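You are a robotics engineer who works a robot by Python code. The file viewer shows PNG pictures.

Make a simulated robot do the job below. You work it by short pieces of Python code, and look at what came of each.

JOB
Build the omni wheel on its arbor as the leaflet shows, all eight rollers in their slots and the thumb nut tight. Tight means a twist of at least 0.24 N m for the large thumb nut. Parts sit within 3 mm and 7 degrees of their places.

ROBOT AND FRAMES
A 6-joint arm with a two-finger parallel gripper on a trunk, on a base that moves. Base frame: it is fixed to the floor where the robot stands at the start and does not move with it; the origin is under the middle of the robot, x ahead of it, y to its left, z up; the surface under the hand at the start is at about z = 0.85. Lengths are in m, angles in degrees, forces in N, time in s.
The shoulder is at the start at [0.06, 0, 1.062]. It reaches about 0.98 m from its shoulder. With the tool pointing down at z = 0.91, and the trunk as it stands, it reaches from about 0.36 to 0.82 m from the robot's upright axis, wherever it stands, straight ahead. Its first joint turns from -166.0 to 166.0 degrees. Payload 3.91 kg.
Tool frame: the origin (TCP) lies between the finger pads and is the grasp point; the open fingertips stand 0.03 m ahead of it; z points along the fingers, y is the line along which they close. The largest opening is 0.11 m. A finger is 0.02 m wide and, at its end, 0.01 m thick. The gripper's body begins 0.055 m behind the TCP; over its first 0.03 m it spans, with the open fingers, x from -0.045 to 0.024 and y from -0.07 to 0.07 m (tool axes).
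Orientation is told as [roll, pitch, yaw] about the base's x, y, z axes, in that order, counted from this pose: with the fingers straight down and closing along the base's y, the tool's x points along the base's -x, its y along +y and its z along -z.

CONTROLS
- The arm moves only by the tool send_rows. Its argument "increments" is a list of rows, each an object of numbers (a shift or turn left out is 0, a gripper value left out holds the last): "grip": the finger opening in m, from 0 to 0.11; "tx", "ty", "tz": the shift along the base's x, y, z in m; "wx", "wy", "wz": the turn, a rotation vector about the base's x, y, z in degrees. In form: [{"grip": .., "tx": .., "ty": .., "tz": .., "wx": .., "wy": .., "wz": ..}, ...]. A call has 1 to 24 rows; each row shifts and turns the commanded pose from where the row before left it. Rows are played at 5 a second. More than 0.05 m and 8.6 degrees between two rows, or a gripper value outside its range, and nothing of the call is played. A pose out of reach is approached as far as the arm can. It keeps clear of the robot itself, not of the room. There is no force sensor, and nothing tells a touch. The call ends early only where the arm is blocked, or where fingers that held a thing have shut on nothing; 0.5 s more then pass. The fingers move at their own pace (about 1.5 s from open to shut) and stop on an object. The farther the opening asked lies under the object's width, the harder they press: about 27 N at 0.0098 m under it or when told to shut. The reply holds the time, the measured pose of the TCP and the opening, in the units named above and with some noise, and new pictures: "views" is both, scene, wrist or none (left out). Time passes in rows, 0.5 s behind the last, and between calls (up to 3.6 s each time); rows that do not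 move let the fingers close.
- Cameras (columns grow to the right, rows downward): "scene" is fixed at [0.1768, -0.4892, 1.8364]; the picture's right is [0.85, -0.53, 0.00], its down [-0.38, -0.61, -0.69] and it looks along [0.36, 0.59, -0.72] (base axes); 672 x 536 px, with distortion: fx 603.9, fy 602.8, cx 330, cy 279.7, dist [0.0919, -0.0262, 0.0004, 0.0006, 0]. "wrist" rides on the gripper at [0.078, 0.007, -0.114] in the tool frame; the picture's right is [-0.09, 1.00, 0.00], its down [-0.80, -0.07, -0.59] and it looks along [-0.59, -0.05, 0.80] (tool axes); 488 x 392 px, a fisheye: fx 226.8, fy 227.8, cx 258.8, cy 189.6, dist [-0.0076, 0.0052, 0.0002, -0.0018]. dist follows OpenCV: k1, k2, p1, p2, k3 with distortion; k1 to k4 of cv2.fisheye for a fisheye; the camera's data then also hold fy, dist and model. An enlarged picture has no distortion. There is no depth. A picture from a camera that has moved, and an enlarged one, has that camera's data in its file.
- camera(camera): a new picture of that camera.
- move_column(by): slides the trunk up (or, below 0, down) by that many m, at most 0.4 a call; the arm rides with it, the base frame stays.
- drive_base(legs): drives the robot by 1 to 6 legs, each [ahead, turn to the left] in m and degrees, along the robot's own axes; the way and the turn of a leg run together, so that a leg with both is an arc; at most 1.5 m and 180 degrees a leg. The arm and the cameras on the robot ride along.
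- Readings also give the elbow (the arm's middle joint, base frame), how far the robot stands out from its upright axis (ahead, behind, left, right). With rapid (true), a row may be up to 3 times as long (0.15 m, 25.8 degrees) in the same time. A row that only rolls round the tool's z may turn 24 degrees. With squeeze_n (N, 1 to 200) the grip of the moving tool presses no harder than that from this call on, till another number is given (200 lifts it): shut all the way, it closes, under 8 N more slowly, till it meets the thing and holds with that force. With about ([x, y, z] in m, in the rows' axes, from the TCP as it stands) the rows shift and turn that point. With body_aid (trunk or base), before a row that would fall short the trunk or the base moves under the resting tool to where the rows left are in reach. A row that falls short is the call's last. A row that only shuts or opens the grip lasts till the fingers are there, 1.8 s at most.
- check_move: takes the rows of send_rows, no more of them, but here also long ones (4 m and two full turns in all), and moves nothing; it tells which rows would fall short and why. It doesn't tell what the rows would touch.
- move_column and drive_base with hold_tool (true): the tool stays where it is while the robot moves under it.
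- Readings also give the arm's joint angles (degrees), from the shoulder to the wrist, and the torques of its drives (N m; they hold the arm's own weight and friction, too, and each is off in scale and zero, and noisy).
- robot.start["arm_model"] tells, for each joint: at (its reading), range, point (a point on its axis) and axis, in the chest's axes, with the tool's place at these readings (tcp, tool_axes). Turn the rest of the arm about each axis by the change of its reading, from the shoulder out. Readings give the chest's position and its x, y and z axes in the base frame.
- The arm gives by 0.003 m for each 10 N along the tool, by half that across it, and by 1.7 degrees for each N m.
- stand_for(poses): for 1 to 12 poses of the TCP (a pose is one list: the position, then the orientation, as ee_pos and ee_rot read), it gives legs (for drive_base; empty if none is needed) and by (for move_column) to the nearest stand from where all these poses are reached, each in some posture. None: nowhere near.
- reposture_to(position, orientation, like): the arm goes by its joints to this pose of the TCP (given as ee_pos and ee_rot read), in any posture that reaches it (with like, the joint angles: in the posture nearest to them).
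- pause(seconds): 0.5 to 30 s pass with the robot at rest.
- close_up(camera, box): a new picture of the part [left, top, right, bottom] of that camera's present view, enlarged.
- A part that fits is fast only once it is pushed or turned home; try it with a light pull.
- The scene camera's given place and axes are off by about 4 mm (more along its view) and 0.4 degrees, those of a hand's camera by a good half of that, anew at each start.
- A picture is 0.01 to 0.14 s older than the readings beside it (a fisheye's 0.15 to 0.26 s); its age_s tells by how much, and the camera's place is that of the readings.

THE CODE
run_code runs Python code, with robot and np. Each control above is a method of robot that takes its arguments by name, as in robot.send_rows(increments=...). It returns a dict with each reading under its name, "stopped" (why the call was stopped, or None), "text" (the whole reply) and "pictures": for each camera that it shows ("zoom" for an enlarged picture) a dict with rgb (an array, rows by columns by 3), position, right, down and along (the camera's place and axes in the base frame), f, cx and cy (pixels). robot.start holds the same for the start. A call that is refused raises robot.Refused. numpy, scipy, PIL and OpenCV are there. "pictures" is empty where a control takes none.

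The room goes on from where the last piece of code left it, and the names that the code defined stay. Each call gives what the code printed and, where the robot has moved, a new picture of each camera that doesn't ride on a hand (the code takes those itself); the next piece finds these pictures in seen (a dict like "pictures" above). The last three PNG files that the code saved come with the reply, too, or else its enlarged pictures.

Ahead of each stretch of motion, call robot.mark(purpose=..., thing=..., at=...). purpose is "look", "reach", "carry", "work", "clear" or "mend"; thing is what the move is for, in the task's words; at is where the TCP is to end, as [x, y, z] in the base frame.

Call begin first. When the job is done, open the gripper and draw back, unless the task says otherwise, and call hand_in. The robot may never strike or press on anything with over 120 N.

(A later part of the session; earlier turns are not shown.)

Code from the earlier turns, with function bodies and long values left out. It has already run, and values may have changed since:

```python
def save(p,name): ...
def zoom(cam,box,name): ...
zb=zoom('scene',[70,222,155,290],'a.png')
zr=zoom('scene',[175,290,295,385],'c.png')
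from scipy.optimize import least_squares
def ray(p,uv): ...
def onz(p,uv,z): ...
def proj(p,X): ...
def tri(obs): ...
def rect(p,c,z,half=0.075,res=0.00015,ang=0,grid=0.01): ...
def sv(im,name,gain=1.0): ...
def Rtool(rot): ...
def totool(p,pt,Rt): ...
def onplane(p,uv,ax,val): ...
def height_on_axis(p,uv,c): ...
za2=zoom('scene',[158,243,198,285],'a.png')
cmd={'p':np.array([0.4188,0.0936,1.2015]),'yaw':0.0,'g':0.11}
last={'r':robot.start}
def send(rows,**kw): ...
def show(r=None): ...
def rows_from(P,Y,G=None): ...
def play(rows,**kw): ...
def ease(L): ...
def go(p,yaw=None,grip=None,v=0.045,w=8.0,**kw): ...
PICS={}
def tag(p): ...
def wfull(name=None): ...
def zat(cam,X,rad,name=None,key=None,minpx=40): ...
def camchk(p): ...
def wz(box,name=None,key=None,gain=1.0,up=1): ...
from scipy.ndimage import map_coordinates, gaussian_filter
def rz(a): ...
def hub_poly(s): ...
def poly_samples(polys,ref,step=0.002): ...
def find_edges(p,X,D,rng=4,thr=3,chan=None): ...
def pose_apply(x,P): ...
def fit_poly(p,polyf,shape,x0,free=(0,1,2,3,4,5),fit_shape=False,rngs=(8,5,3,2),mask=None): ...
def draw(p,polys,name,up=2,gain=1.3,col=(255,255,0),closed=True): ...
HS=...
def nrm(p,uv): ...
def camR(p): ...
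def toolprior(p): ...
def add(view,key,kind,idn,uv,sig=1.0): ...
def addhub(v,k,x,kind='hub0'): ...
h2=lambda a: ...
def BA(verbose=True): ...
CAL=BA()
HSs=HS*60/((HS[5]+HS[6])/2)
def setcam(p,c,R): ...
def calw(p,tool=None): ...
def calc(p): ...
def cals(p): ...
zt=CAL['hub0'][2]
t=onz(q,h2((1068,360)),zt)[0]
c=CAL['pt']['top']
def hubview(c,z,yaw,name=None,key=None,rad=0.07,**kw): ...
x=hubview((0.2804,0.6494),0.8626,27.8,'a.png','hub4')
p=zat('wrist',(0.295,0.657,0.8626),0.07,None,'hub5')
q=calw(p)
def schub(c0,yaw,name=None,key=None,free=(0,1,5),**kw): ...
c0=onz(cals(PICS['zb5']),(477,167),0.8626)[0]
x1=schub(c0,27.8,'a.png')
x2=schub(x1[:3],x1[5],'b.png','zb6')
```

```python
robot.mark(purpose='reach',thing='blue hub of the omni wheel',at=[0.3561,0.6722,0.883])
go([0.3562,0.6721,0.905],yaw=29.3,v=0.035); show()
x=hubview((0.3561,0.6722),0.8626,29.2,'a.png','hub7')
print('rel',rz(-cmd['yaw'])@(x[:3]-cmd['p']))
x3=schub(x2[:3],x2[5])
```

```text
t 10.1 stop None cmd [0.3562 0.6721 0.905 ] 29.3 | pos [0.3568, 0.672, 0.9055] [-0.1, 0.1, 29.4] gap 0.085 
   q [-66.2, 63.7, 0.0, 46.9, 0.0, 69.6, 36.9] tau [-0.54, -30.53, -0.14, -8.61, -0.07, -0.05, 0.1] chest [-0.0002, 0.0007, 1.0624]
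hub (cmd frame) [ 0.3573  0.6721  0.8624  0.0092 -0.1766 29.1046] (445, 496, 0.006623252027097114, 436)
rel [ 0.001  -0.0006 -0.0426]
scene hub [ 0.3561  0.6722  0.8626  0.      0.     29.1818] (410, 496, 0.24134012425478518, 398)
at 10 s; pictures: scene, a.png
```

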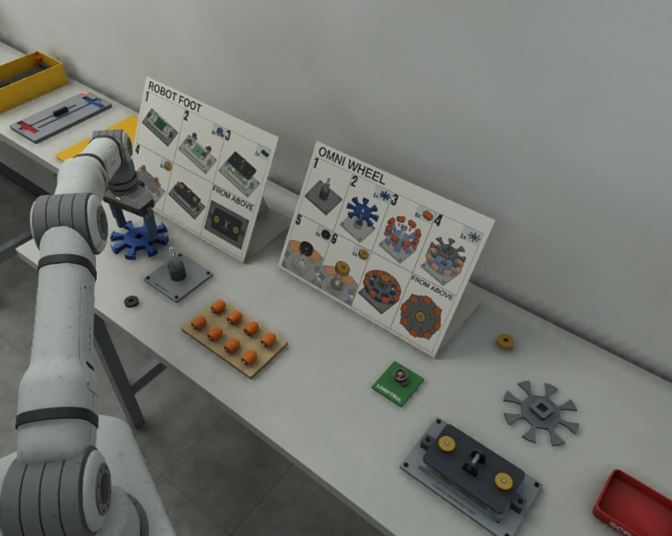

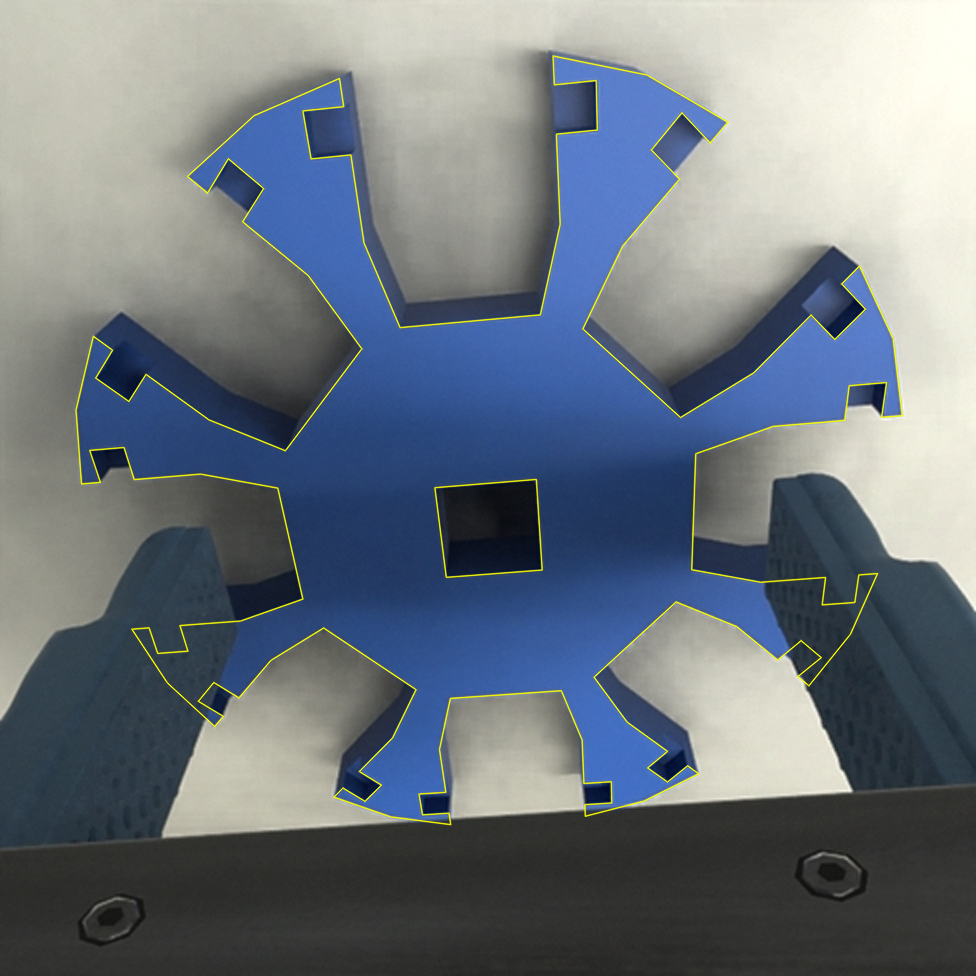

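```python
go([0.3571,0.6721,0.8825],yaw=29.15,v=0.012); show()
x=hubview((0.3571,0.6722),0.8626,29.2,None,'hub8')
rel=rz(-cmd['yaw'])@(x[:3]-cmd['p']); print('rel',rel)
if np.abs(rel[:2]).max()<0.0012 and abs(rel[2]+0.02)<0.002:
    send([{'grip':0.0}],squeeze_n=22); show()
    x=hubview((0.3571,0.6722),0.8626,29.2,'a.png','hub9')
    print('rel',rz(-cmd['yaw'])@(x[:3]-cmd['p']))
```

```text
t 11.1 stop None cmd [0.3571 0.6721 0.8825] 29.15 | pos [0.3566, 0.6709, 0.8815] [-0.1, 0.1, 29.3] gap 0.085 
   q [-66.1, 65.3, 0.0, 47.4, -0.1, 67.4, 36.8] tau [-0.03, -30.44, -0.3, -8.25, 0.02, -0.07, 0.06] chest [-0.0001, 0.0008, 1.0624]
hub (cmd frame) [ 0.3555  0.6719  0.8608 -0.0046 -0.059  28.9401] (381, 496, 0.014808487888649073, 377)
rel [-0.0015  0.0006 -0.0217]
at 11 s; pictures: scene, 087_zoom.png
```

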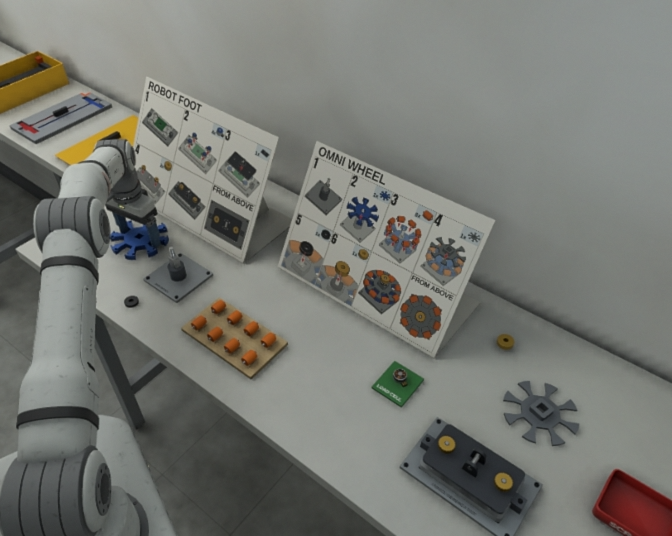

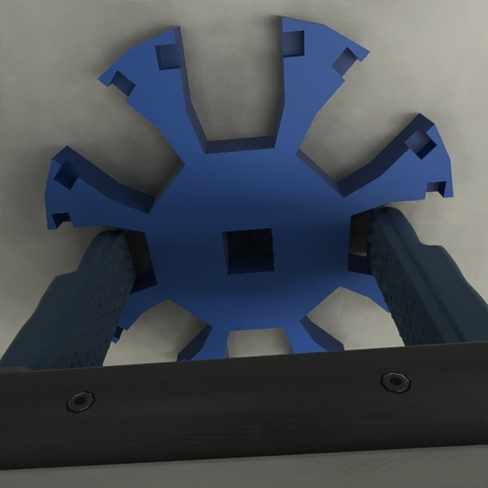

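```python
x=hubview((0.3571,0.6722),0.8626,29.2,None,'hub8b'); print(PICS['hub8b']['position'],PICS['hub8']['position'],PICS['hub8b']['age_s'])
rel=rz(-cmd['yaw'])@(x[:3]-cmd['p']); print('rel',rel)
last['r']=robot.pause(seconds=0.5); show()
x=hubview((0.3571,0.6722),0.8626,29.2,None,'hub8c'); print(PICS['hub8c']['position'])
rel=rz(-cmd['yaw'])@(x[:3]-cmd['p']); print('rel',rel)
```

```text
hub (cmd frame) [ 0.3555  0.6719  0.8608 -0.0017 -0.0581 28.9415] (380, 496, 0.015479306863391851, 376)
[0.2862 0.6403 0.9966] [0.2862 0.6403 0.9966] 0.207
rel [-0.0015  0.0006 -0.0217]
t 11.6 stop None cmd [0.3571 0.6721 0.8825] 29.15 | pos [0.3566, 0.6709, 0.8817] [-0.1, 0.1, 29.3] gap 0.085 
   q [-66.1, 65.2, 0.0, 47.5, -0.1, 67.4, 36.8] tau [-0.07, -30.42, -0.23, -8.84, 0.04, 0.06, 0.07] chest [-0.0001, 0.0007, 1.0624]
hub (cmd frame) [ 0.3555  0.6719  0.8634 -0.0237 -0.0512 28.9419] (376, 496, 0.0057994236510747355, 368)
[0.2861 0.6403 0.9967]
rel [-0.0015  0.0006 -0.0191]
at 12 s; pictures: scene, 090_zoom.png, 093_zoom.png
```

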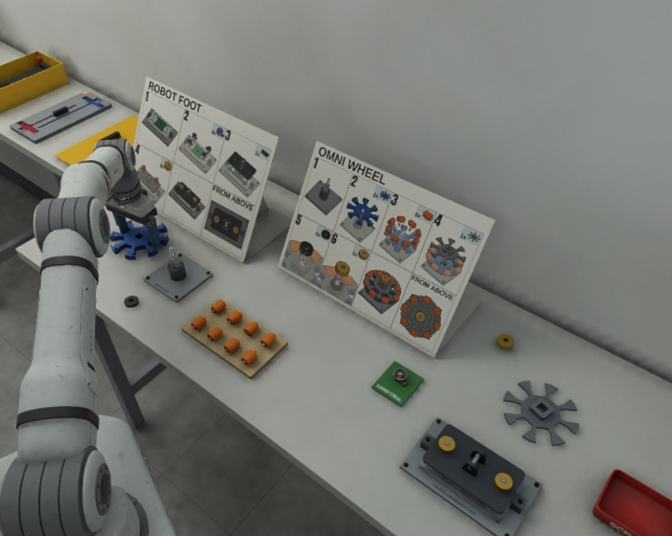

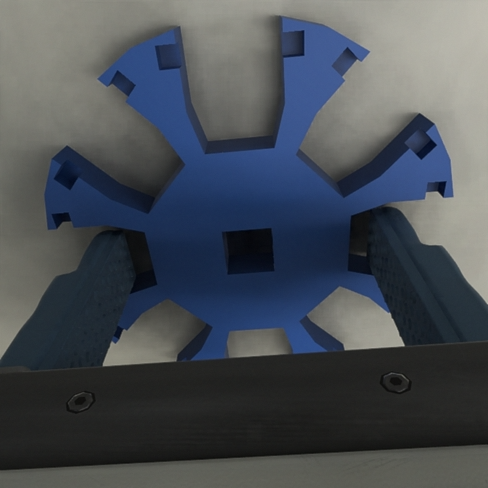

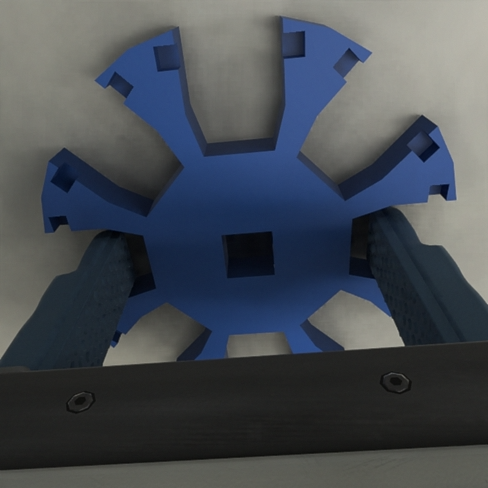

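```python
def go(p,yaw=None,grip=None,v=0.045,w=8.0,settle=1,**kw):
    p=np.array(p,float); yaw=cmd['yaw'] if yaw is None else yaw
    s=ease(max(np.linalg.norm(p-cmd['p'])/v,abs(yaw-cmd['yaw'])/w))
    P=cmd['p']+s[:,None]*(p-cmd['p']); Y=cmd['yaw']+s*(yaw-cmd['yaw'])
    G=[grip]+[None]*(len(s)-1)
    return play(rows_from(P,Y,G)+[{'tx':0.0}]*settle,**kw)
send([{'tx':-0.0014,'ty':-0.0002,'wz':-0.2},{'grip':0.0}],squeeze_n=22); show()
x=hubview((0.3557,0.6719),0.8634,29.0,'a.png','hub9')
print('rel',rz(-cmd['yaw'])@(x[:3]-cmd['p']))
x3=schub(x2[:3],x2[5])
```

```text
t 12.7 stop None cmd [0.3557 0.6719 0.8825] 28.95 | pos [0.3565, 0.6702, 0.8834] [-0.2, 0.1, 28.8] gap 0.0677 
   q [-66.2, 65.1, 0.0, 47.7, -0.1, 67.3, 37.4] tau [-0.36, -29.35, -0.54, -7.92, -0.06, -0.23, 0.1] chest [-0.0002, 0.0006, 1.0624]
hub (cmd frame) [ 0.3556  0.672   0.8629  0.0151 -0.1098 29.1473] (349, 496, 0.01608936480724838, 337)
rel [-0.0001  0.0001 -0.0196]
scene hub [ 0.3564  0.6719  0.8626  0.      0.     29.0177] (397, 496, 0.23614952233712652, 379)
at 13 s; pictures: scene, a.png
```

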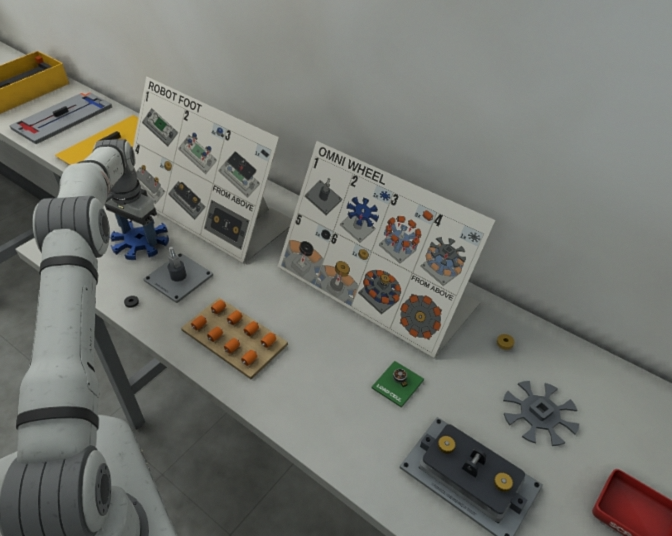

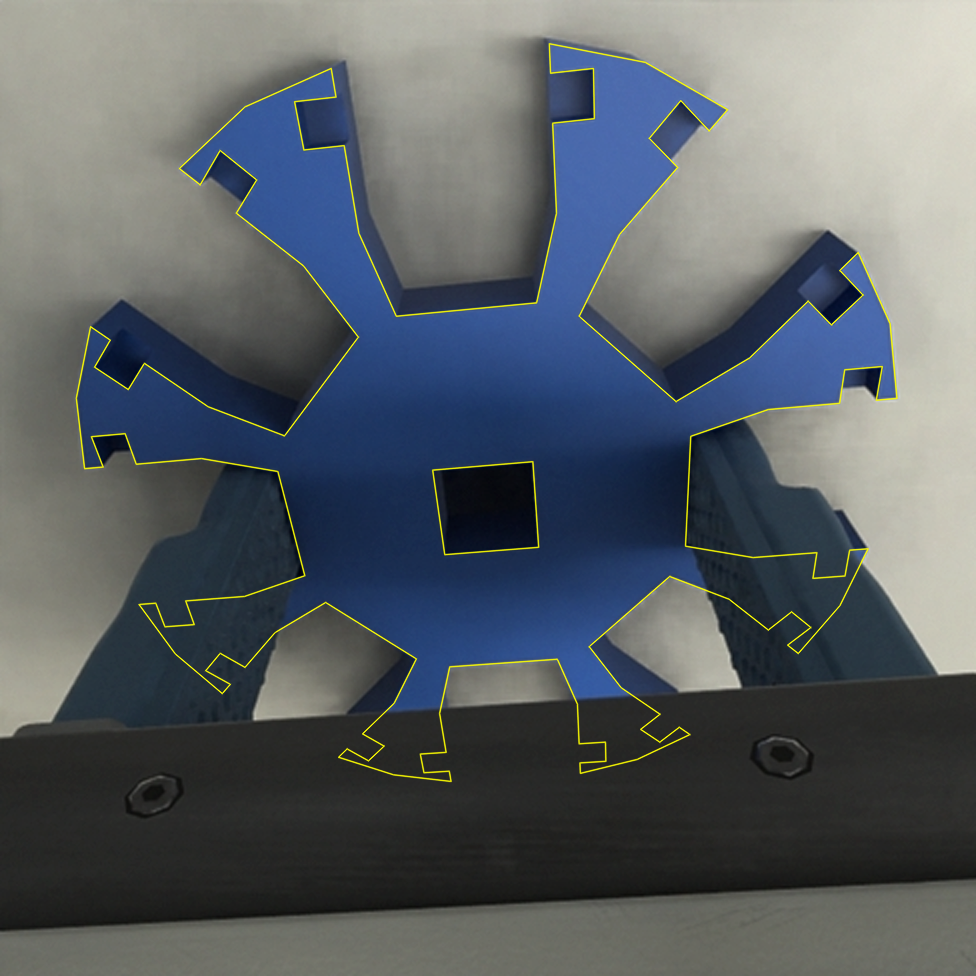

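```python
def path(wps,v=0.04,w=8.0,rad=0.035,grip=None,grip_at=0.0,settle=1,yaw_span=(0.08,0.92),dry=False,**kw):
    # wps: list of points, last may carry yaw via kw 'yaw'; corners rounded
    yaw=kw.pop('yaw',cmd['yaw'])
    pts=[cmd['p'].copy()]+[np.array(q,float) for q in wps]; dense=[pts[0]]
    for i in range(1,len(pts)-1):
        a,b,c=pts[i-1],pts[i],pts[i+1]; la,lc=np.linalg.norm(a-b),np.linalg.norm(c-b)
        ra=min(rad,la*(0.5 if i>1 else 0.6)); rc=min(rad*1.5,lc*(0.5 if i<len(pts)-2 else 0.9))
        A=b+(a-b)/la*ra; C=b+(c-b)/lc*rc
        for t in np.linspace(0,1,15): dense.append((1-t)**2*A+2*t*(1-t)*b+t*t*C)
    dense=np.array(dense+[pts[-1]]); s=np.r_[0,np.cumsum(np.linalg.norm(np.diff(dense,axis=0),axis=1))]
    ss=np.linspace(0,s[-1],400); P=np.stack([np.interp(ss,s,dense[:,k]) for k in range(3)],1)
    Y=cmd['yaw']+(yaw-cmd['yaw'])*np.clip((ss/s[-1]-yaw_span[0])/(yaw_span[1]-yaw_span[0]),0,1)
    cost=np.r_[0,np.cumsum(np.maximum(np.diff(ss)/v,np.abs(np.diff(Y))/w))]
    e=ease(cost[-1])*cost[-1]; Pn=np.stack([np.interp(e,cost,P[:,k]) for k in range(3)],1); Yn=np.interp(e,cost,Y)
    G=[None]*len(e)
    if grip is not None: G[int(np.searchsorted(np.interp(e,cost,ss)/s[-1],grip_at))]=grip
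    rows=rows_from(Pn,Yn,G)+[{'tx':0.0}]*settle
    if dry: return np.c_[Pn,Yn],rows
    return play(rows,**kw)
AC=np.array([0.3867,0.5051]); AY=19.95
robot.mark(purpose='carry',thing='blue hub onto the arbor',at=[0.3867,0.5051,0.9225])
path([[0.3557,0.6719,0.99],[0.3865,0.5051,0.99]],yaw=19.8,rad=0.05); show()
x=hubview(AC,cmd['p'][2]-0.0196,20.0,'a.png','hub10')
print('rel',rz(-cmd['yaw'])@(x[:3]-cmd['p']))
x3=schub(x[:3],x[5],'b.png',free=(0,1,2,3,4,5))
```

```text
t 14.9 stop None cmd [0.3865 0.5051 0.99  ] 19.8 | pos [0.3864, 0.5059, 0.9895] [0.1, 0.0, 19.8] gap 0.0676 
   q [-57.0, 36.5, 0.0, 85.8, 0.1, 57.6, 37.2] tau [-0.1, -23.39, -0.47, -8.79, -0.03, 0.09, 0.06] chest [0.0, 0.0008, 1.0624]
hub (cmd frame) [ 0.3865  0.505   0.9704 -0.0013 -0.0359 19.9384] (351, 496, 0.032945269439192196, 333)
rel [-0.0001 -0.0001 -0.0196]
scene hub [ 0.3877  0.5084  0.9682  0.29   -0.0924 19.9142] (395, 496, 0.20690934590558302, 365)
at 15 s; pictures: scene, a.png, b.png
```

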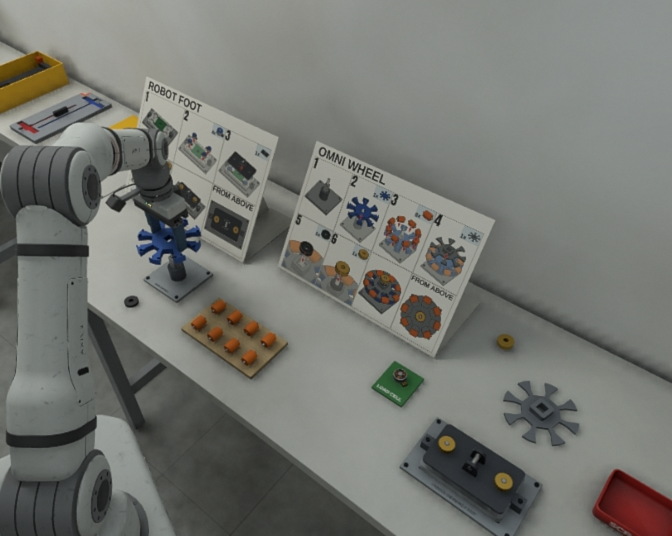

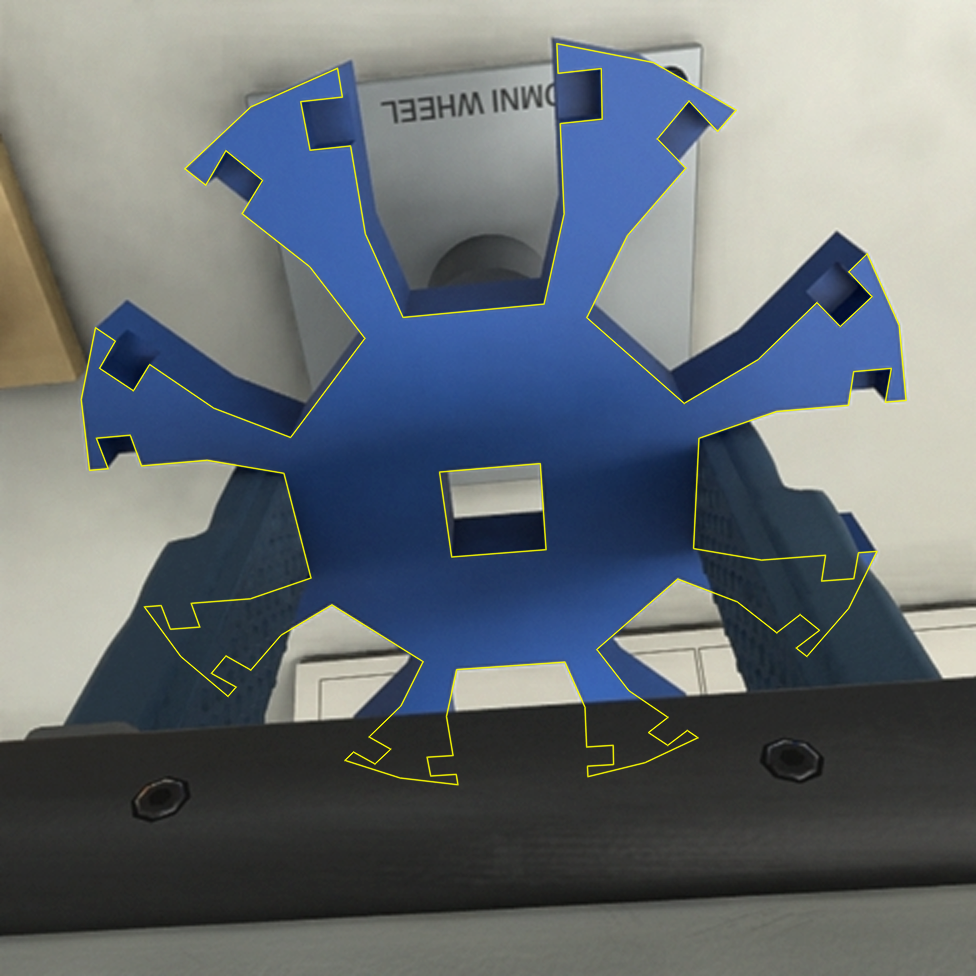

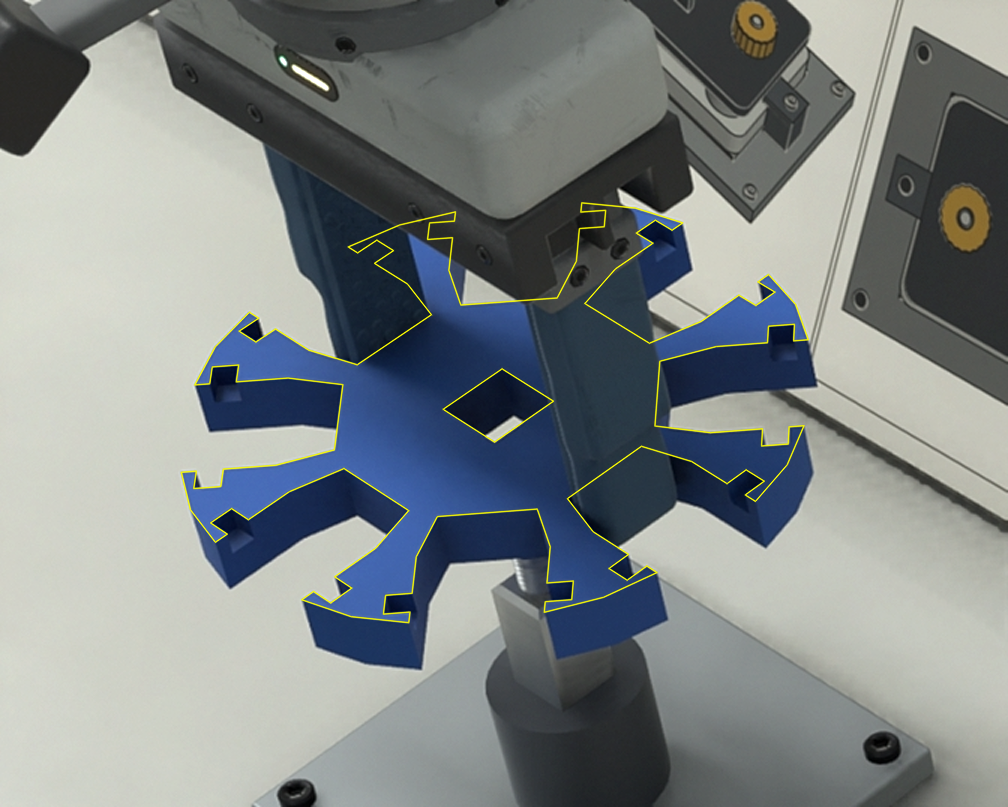

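```python
def circ(c,r,n=48):
    t=np.linspace(0,2*np.pi,n,endpoint=False); return np.c_[c[0]+r*np.cos(t),c[1]+r*np.sin(t),np.full(n,c[2])]
go([0.3863,0.5048,0.960],v=0.018); show()
x=hubview(AC,cmd['p'][2]-0.0196,20.0,None,'hub11')
p=zat('wrist',[*AC,0.942],0.015,None,'stud11',minpx=25); q=calc(p)
draw(q,[pose_apply(x,hub_poly(HSs)[1]),circ([x[0],x[1],0.9423],0.0042)],'a.png',gain=1.6)
x3=schub(x[:3],x[5],None)
p=zat('scene',[AC[0]+0.002,AC[1]-0.013,0.944],0.03); q=cals(p)
draw(q,[pose_apply(x3,hub_poly(HSs)[1]),circ([x3[0],x3[1],0.9423],0.0042)],'b.png',up=1.5)
```

```text
t 16.3 stop None cmd [0.3863 0.5048 0.96  ] 19.8 | pos [0.3866, 0.5049, 0.9591] [0.2, 0.0, 19.7] gap 0.0676 
   q [-57.0, 38.6, 0.0, 87.3, 0.2, 54.1, 37.2] tau [0.23, -23.97, -0.3, -8.69, 0.06, -0.02, 0.06] chest [0.0, 0.0008, 1.0624]
hub (cmd frame) [ 0.3863  0.5047  0.9404  0.006  -0.0389 19.9274] (356, 496, 0.05176240373372907, 335)
scene hub [ 0.3874  0.5053  0.9404  0.      0.     19.8398] (392, 496, 0.2509308699222993, 353)
at 16 s; pictures: scene, a.png, b.png
```

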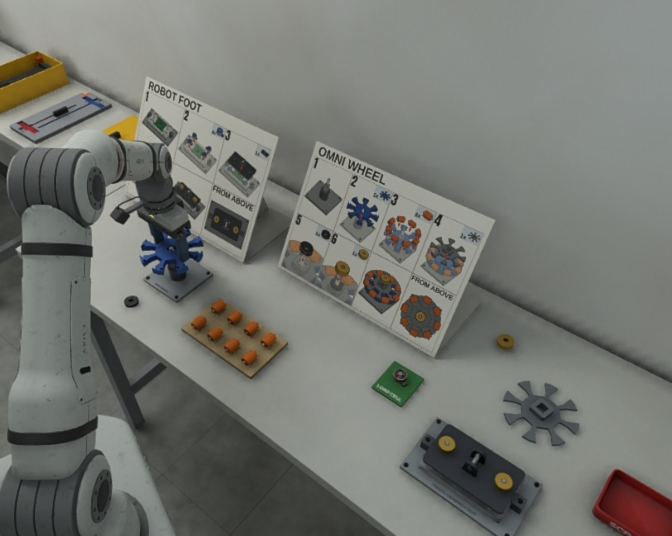

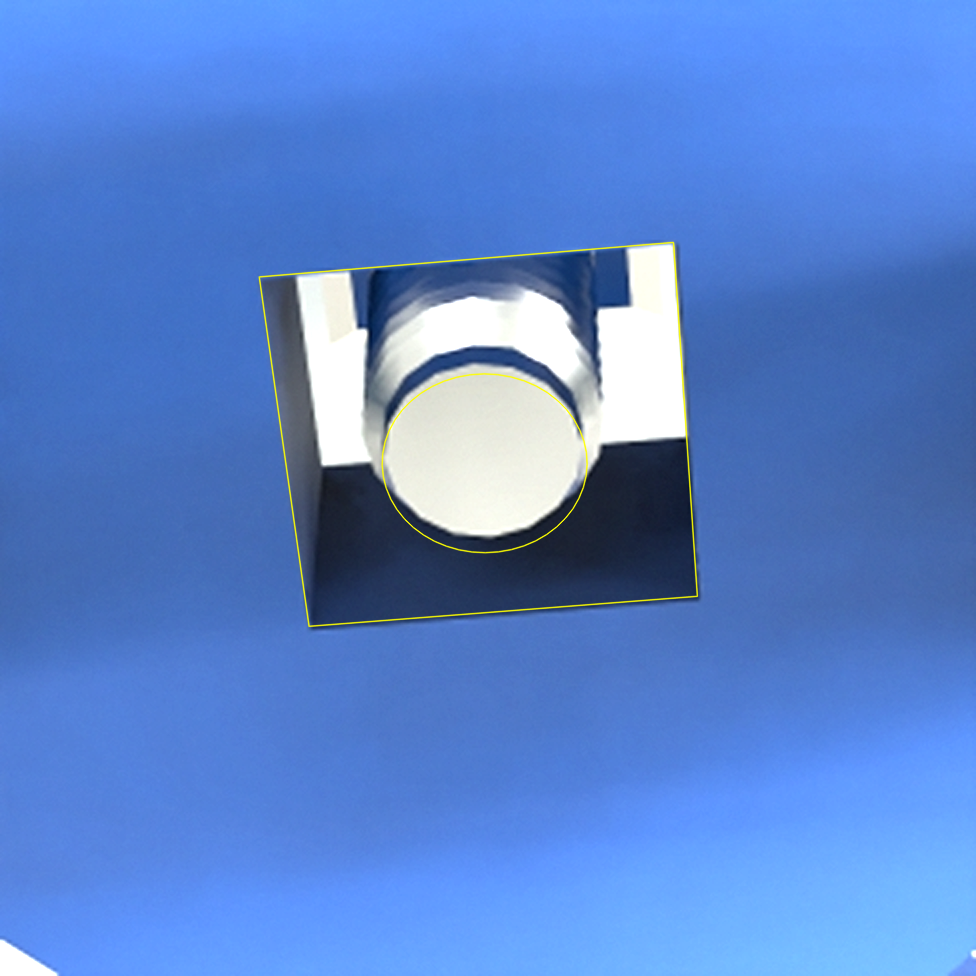

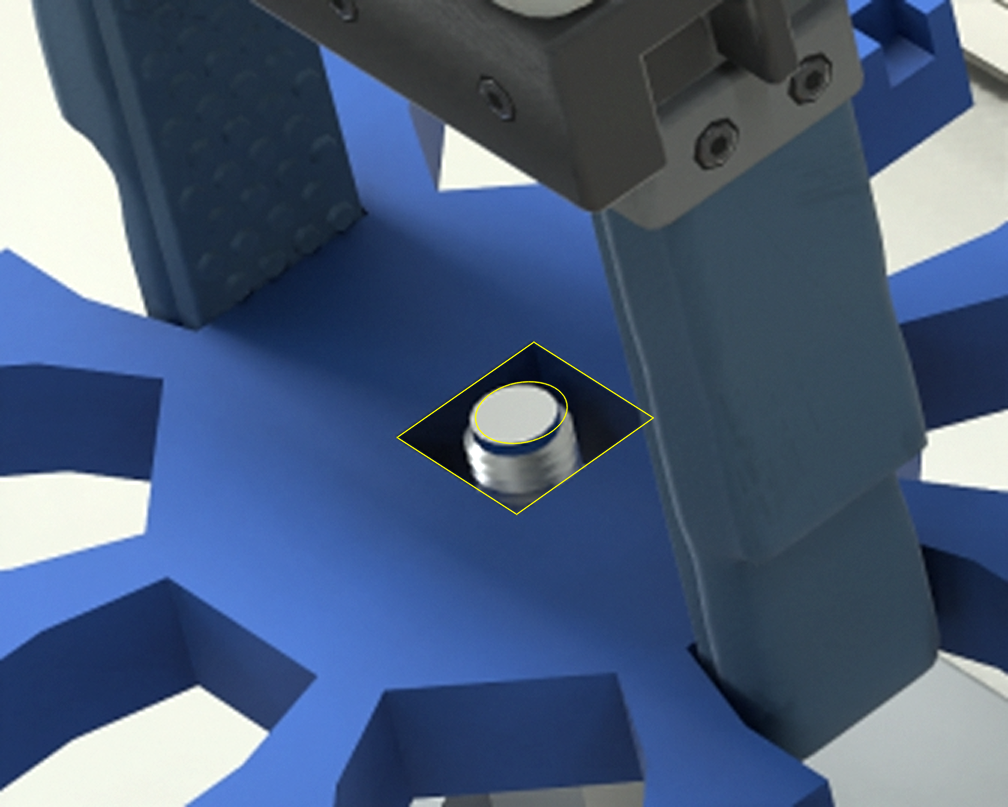

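```python
d=rz(19.8)@np.array([-0.00055,0,0]); P0=cmd['p']+d
send([{'tx':float(d[0]),'ty':float(d[1]),'tz':-0.004},{'tz':-0.005},{'tz':-0.005},{'tz':-0.003},{'tz':0.0}]); show()
x=hubview(AC,cmd['p'][2]-0.0196,20.0,None,'hub12'); rel=x[:3]-cmd['p']; print(rel)
if abs(last['r']['ee_pos'][2]-cmd['p'][2])<0.0016 and abs(rel[2]+0.0196)<0.0005:
    go([P0[0],P0[1],0.9222],v=0.008); show()
    x=hubview(AC,cmd['p'][2]-0.0196,20.0,'a.png','hub13'); print(x[:3]-cmd['p'])
    x3=schub([*AC,0.903],x[5],'b.png',free=(0,2,5))
```

```text
t 17.6 stop None cmd [0.3858 0.5046 0.943 ] 19.8 | pos [0.3863, 0.5041, 0.9441] [0.1, 0.1, 19.8] gap 0.0676 
   q [-57.1, 39.8, 0.0, 87.9, 0.2, 52.2, 37.2] tau [-0.11, -24.06, -0.51, -8.73, 0.03, -0.04, 0.11] chest [-0.0001, 0.0007, 1.0624]
hub (cmd frame) [ 0.3858  0.5045  0.9234  0.0273  0.0023 19.9374] (346, 496, 0.029734114430768864, 321)
[-0.     -0.0001 -0.0196]
t 18.9 stop None cmd [0.3858 0.5046 0.9222] 19.8 | pos [0.3866, 0.504, 0.922] [0.1, 0.1, 19.8] gap 0.0676 
   q [-57.1, 41.5, 0.0, 88.5, 0.1, 50.0, 37.2] tau [0.21, -24.29, 0.1, -8.23, 0.06, -0.22, 0.01] chest [-0.0001, 0.0007, 1.0624]
hub (cmd frame) [ 0.3858  0.5045  0.9026 -0.0147 -0.0369 19.9405] (334, 496, 0.04049375440538065, 303)
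[-0.     -0.0001 -0.0196]
scene hub [ 0.3868  0.5051  0.9031  0.      0.     19.8453] (372, 496, 0.2479550505943745, 341)
at 19 s; pictures: scene, a.png, b.png
```

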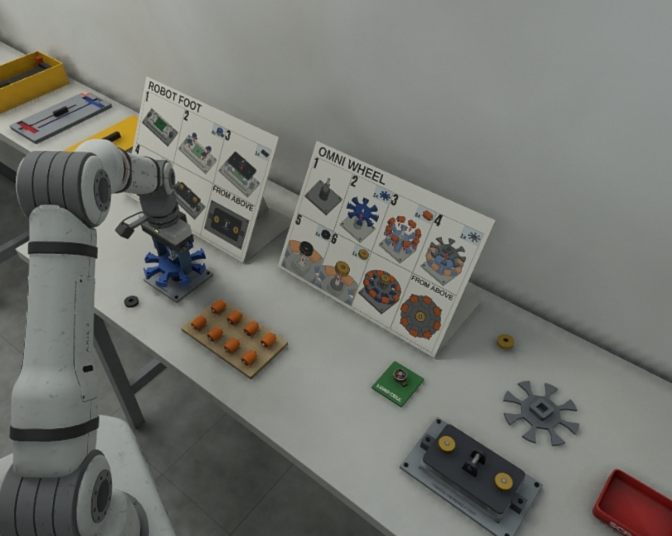

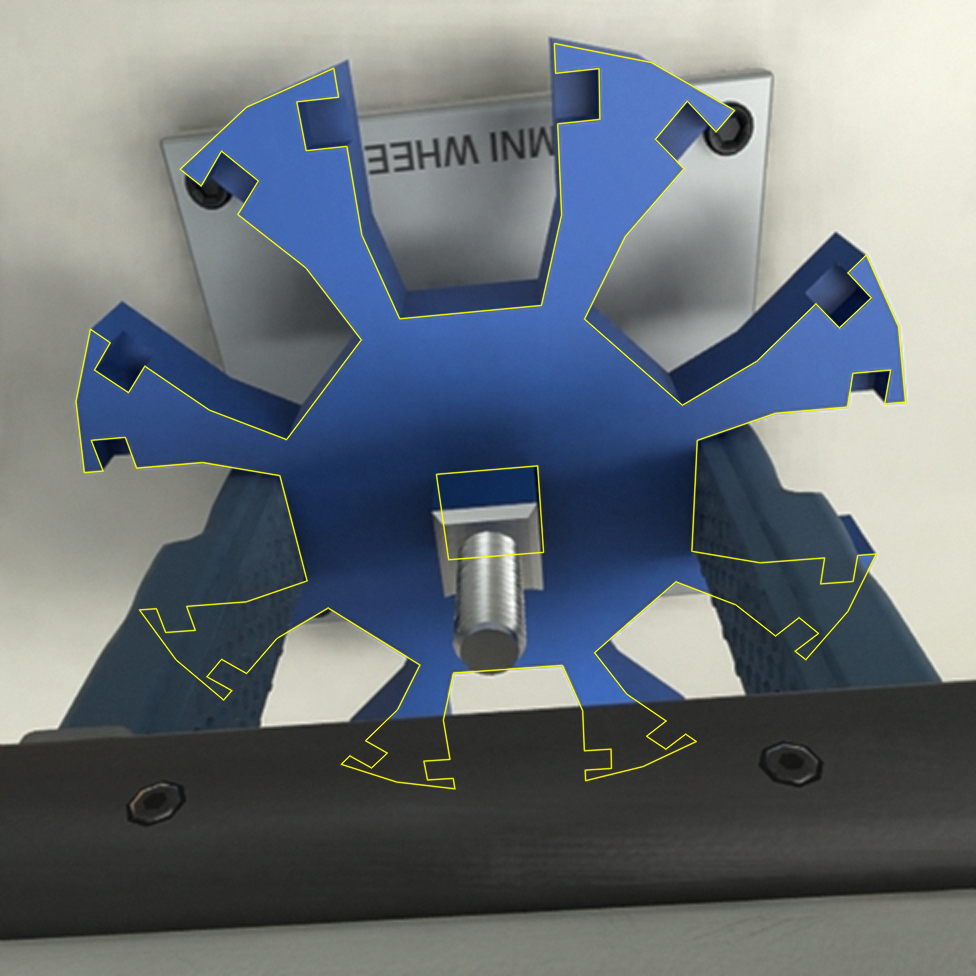

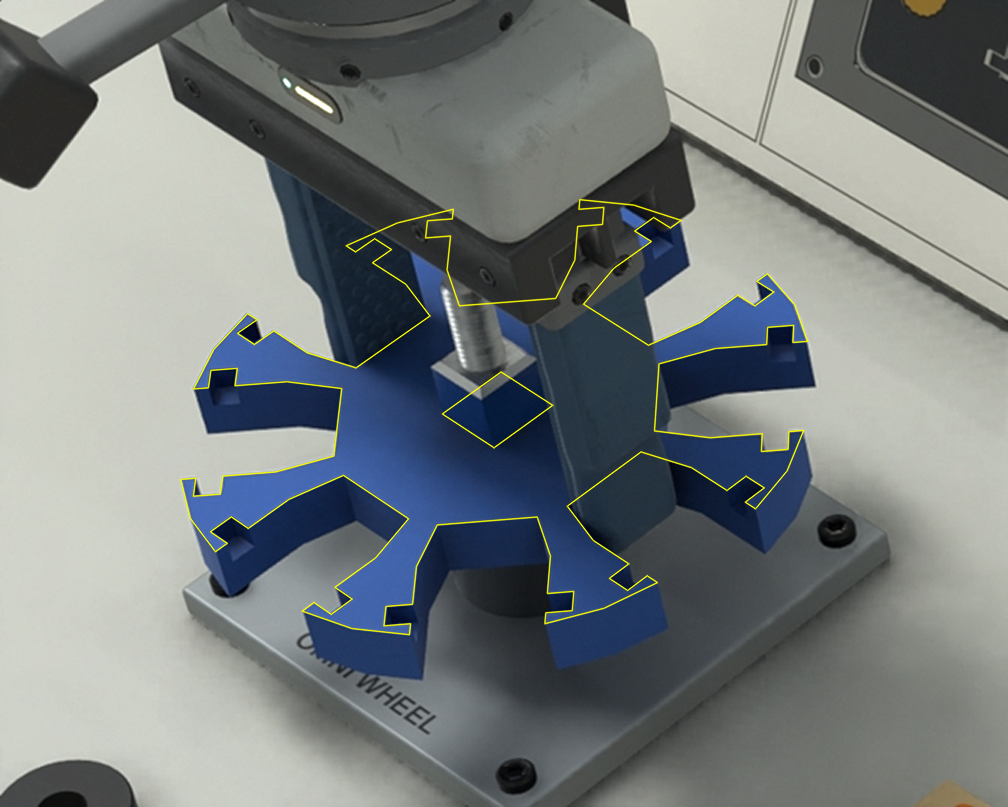

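```python
from scipy.spatial import ConvexHull
NA,NT=13,72
def barrel(sh):
    hl,rm,re=np.array(sh)*1e-3; a=np.linspace(-1,1,NA); t=np.linspace(0,2*np.pi,NT,endpoint=False)
    r=rm+(re-rm)*a**2
    return np.stack([np.repeat(a*hl,NT),np.outer(r,np.cos(t)).ravel(),np.outer(r,np.sin(t)).ravel()],1)
och=lambda im: im[...,0]-1.3*im[...,1]
def sil_edges(p,X,rng,chan,thr=2.0,sign=True):
    uv=proj(p,X); h=ConvexHull(uv).vertices; A=[];B=[];Tt=[]
    per=np.linalg.norm(uv[np.roll(h,-1)]-uv[h],axis=1); cs=np.r_[0,np.cumsum(per)]
    s=np.linspace(0,cs[-1],160,endpoint=False); i=np.searchsorted(cs,s,side='right')-1
    A=h[i];B=np.roll(h,-1)[i];Tt=((s-cs[i])/per[i])[:,None]
    q=uv[A]*(1-Tt)+uv[B]*Tt; t=(uv[B]-uv[A])/per[i][:,None]; n=np.c_[t[:,1],-t[:,0]]
    n*=np.sign(((q-uv.mean(0))*n).sum(1))[:,None]
    I=gaussian_filter(chan(p['rgb'].astype(float)),0.8); ss=np.arange(-rng,rng+.01,.2)
    g=0
    for o in (-1,0,1):
        Q=q[:,None]+ss[None,:,None]*n[:,None]+o*t[:,None]
        f=lambda d: map_coordinates(I,[Q[...,1]+d*n[:,None,1],Q[...,0]+d*n[:,None,0]],order=1,mode='nearest')
        g=g+(f(-.5)-f(.5))/3
    if not sign: g=np.abs(g)
    j=g.argmax(1); H,Wd=I.shape
    ok=(g.max(1)>thr)&(j>0)&(j<len(ss)-1)&(q[:,0]>3)&(q[:,0]<Wd-4)&(q[:,1]>3)&(q[:,1]<H-4)
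    return A,B,Tt,q+ss[j][:,None]*n,n,ok
def fit_sil(ps,modelf,shape,x0,free=(0,1,5),fit_shape=False,rngs=(12,8,5,3,2),chan=och,mask=None,**kw):
    x=np.array(x0,float); shape=np.array(shape,float); free=list(free); sc=np.array([1e-3]*3+[1]*3)
    for rng in rngs:
        M=modelf(shape); E=[list(sil_edges(p,pose_apply(x,M),rng,chan,**kw)) for p in ps]
        if mask is not None:
            for p,e in zip(ps,E): e[5]=e[5]&mask(p,M[e[0]],e[3])
        def res(v):
            y=x.copy(); y[free]+=v[:len(free)]*sc[free]; X=pose_apply(y,modelf(shape+v[len(free):]) if fit_shape else M); r=[]
            for p,(A,B,Tt,e,n,ok) in zip(ps,E): r.append(((proj(p,X[A]*(1-Tt)+X[B]*Tt)-e)*n).sum(1)[ok])
            return np.concatenate(r)
        o=least_squares(res,np.zeros(len(free)+(len(shape) if fit_shape else 0)),loss='cauchy',f_scale=max(0.5,rng/4))
        rr=res(o.x); x[free]+=o.x[:len(free)]*sc[free]
        if fit_shape: shape=shape+o.x[len(free):]
    return x,shape,(len(rr),round(float(np.median(np.abs(rr))),2))
def hull3(p,X):
    return X[ConvexHull(proj(p,X)).vertices]
qs=cals(zr); q1=setcam(PICS['tray1'],*CAL['cam'][1]); q0=setcam(PICS['tray0'],*CAL['cam'][0])
RS=np.array([13,11.5,10.]); ROL=[]; shs=[]
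for uv in [(133,186),(224,250),(318,315),(415,382),(242,97),(332,157),(426,220),(523,283)]:
    c=onz(qs,uv,0.869)[0]
    x,sh,info=fit_sil([qs,q1,q0],barrel,RS,[*c,0,0,20],free=(0,1,2,5),fit_shape=True); ROL.append(x); shs.append(sh); print(x,sh,info)
RS=np.median(shs,0); print(RS)
draw(qs,[hull3(qs,pose_apply(x,barrel(RS))) for x in ROL],'a.png',up=1.5)
draw(q1,[hull3(q1,pose_apply(x,barrel(RS))) for x in ROL],'b.png')
p=zat('scene',ROL[0][:3]+[0.001,-0.011,0],0.025,'c.png','srol')
```

```text
[ 0.3682  0.34    0.8708  0.      0.     20.1583] [12.9661 11.0256  9.6967] (462, 0.28)
[ 0.3845  0.295   0.8709  0.      0.     20.0693] [12.9535 10.9864  9.7608] (460, 0.27)
[ 0.4008  0.25    0.8709  0.      0.     20.0311] [12.945  10.9633  9.7564] (462, 0.29)
[ 0.4172  0.2051  0.8708  0.      0.     20.0643] [12.9413 10.9655  9.7934] (460, 0.29)
[ 0.4207  0.3591  0.8709  0.      0.     20.331 ] [12.9325 11.0382  9.7779] (461, 0.23)
[ 0.437  0.314  0.871  0.     0.    20.096] [12.9744 11.0258  9.6957] (462, 0.24)
[ 0.4533  0.269   0.871   0.      0.     19.991 ] [12.9355 10.9874  9.7546] (464, 0.27)
[ 0.4696  0.2239  0.8711  0.      0.     20.1232] [12.8512 11.0631  9.8815] (397, 0.32)
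[12.9432 11.0065  9.7586]
at 19 s; pictures: a.png, b.png, c.png
```

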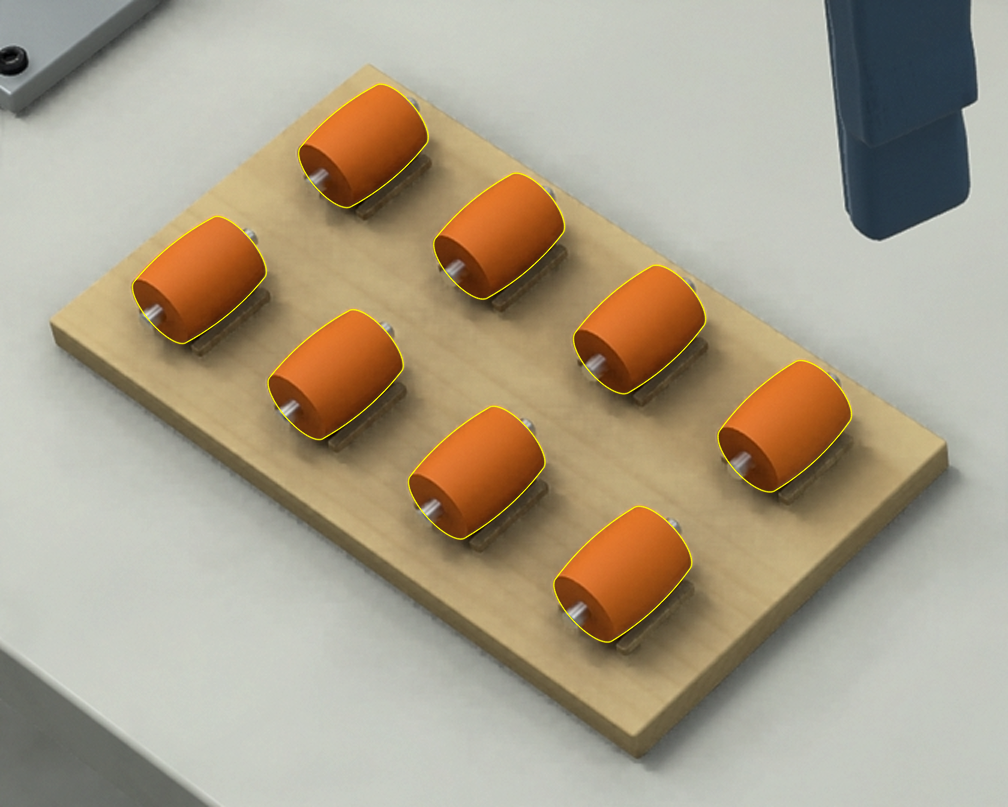

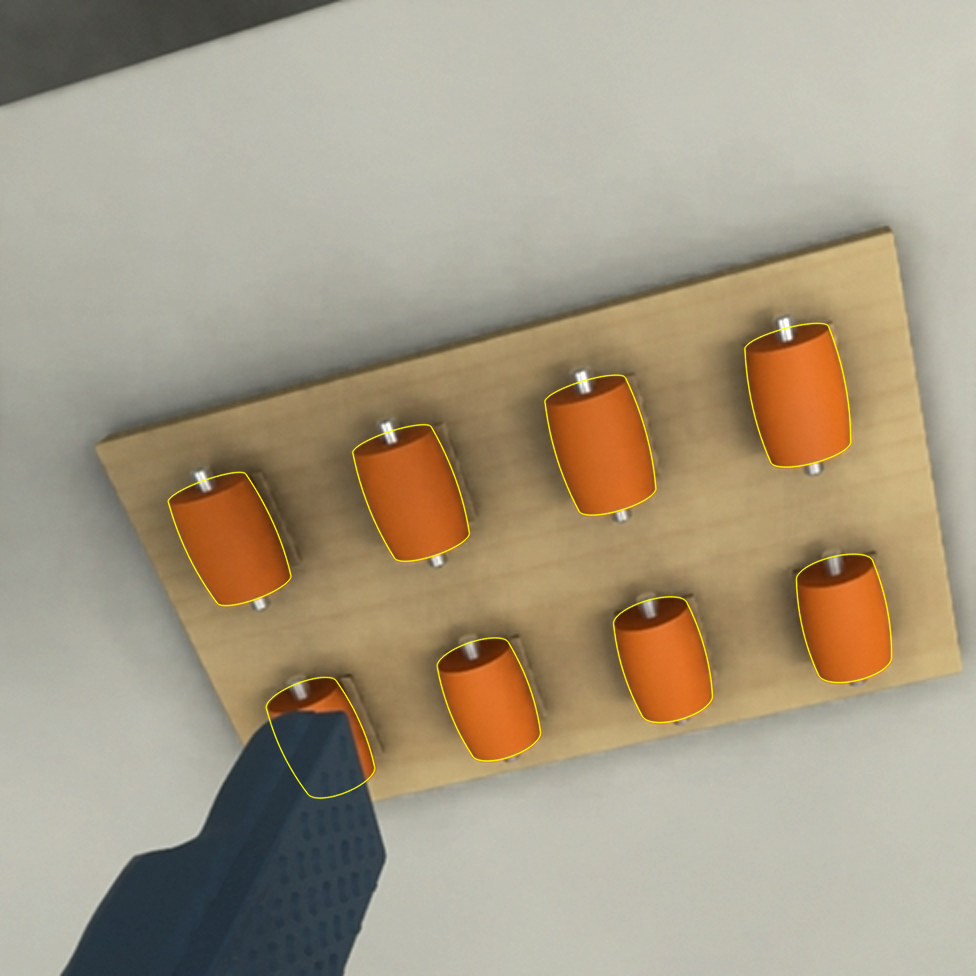

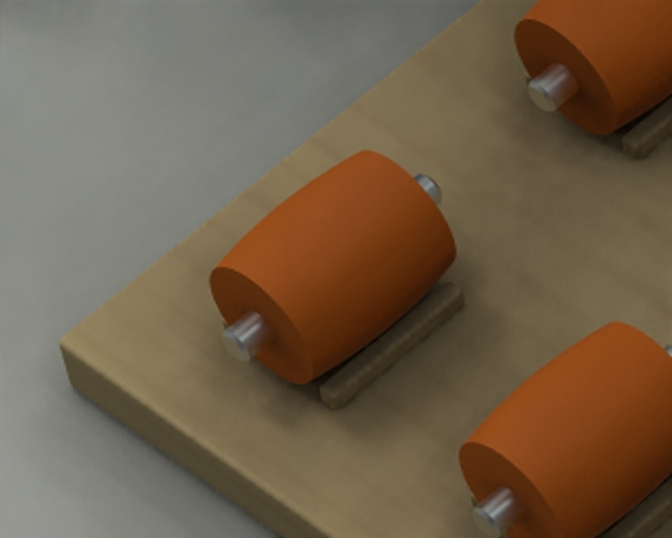

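```python
RS=np.array([13.0,11.0,9.76])
q=cals(PICS['srol']); x,_,i=fit_sil([q],barrel,RS,ROL[0]); print(x,i, rz(-x[5])@(onz(q,(236,344),x[2])[0]-x[:3]))
send([{'tz':-0.0012}]); show()
robot.mark(purpose='clear',thing='blue hub',at=[0.3858,0.5046,0.985])
send([{'grip':0.078}]); show()
HX=hubview(AC,0.903,20.0,None,'hub14'); HXs=schub([*AC,0.903],19.9,None,free=(0,2,5))
R=ROL[4]
robot.mark(purpose='reach',thing='roller 1',at=[float(R[0]),float(R[1]),0.896])
path([[cmd['p'][0],cmd['p'][1],0.992],[R[0],R[1],0.975],[R[0],R[1],0.925]],yaw=20.0,rad=0.025,grip=0.036,grip_at=0.42); show()
def rolview(c,yaw,name=None,key=None,free=(0,1,2,5),rngs=(25,15,8,5,3),**kw):
    p=zat('wrist',c,0.022,None,key,minpx=20); q=calc(p)
    x,_,info=fit_sil([q],barrel,RS,[*c,0,0,yaw],free=free,rngs=rngs,**kw)
    if name: draw(q,[hull3(q,pose_apply(x,barrel(RS))),hull3(q,pose_apply(x,barrel([18.5,2.5,2.5])))],name)
    print('roller',x,info,'rel',rz(-cmd['yaw'])@(x[:3]-cmd['p'])*1000); return x
xr=rolview(R[:3],20,'a.png','r1a')
```

```text
[ 0.3682  0.3401  0.8708  0.      0.     19.8724] (154, 0.19) [-0.0173  0.0002  0.    ]
t 19.3 stop None cmd [0.3858 0.5046 0.921 ] 19.8 | pos [0.3865, 0.504, 0.922] [0.1, 0.0, 19.8] gap 0.0676 
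   q [-57.1, 41.5, 0.0, 88.5, 0.1, 49.9, 37.2] tau [-0.02, -21.68, -0.32, -7.26, -0.09, -0.22, 0.06] chest [-0.0003, 0.0005, 1.0624]
t 20.3 stop None cmd [0.3858 0.5046 0.921 ] 19.8 | pos [0.3864, 0.5046, 0.921] [0.1, 0.1, 19.8] gap 0.0786 
   q [-57.1, 41.6, 0.0, 88.7, 0.1, 49.7, 37.2] tau [-0.18, -24.24, -0.34, -7.78, 0.06, 0.04, 0.08] chest [-0.0001, 0.0007, 1.0624]
hub (cmd frame) [ 0.386   0.5051  0.9031 -0.1978 -0.024  19.9499] (343, 496, 0.018381583799173606, 315)
scene hub [ 0.3867  0.5051  0.9031  0.      0.     19.9273] (364, 496, 0.24415615650485728, 335)
t 22.5 stop None cmd [0.4207 0.3591 0.925 ] 20.0 | pos [0.4219, 0.3593, 0.9242] [0.3, -0.1, 19.8] gap 0.0383 
   q [-44.7, 31.0, 0.0, 108.2, 0.3, 40.6, 24.6] tau [-0.19, -19.72, -0.3, -6.58, 0.01, -0.08, 0.1] chest [-0.0001, 0.0006, 1.0624]
roller [ 0.4194  0.359   0.8701  0.      0.     20.0049] (151, 0.19) rel [ -1.3034   0.3946 -54.8887]
at 22 s; pictures: scene, a.png
```

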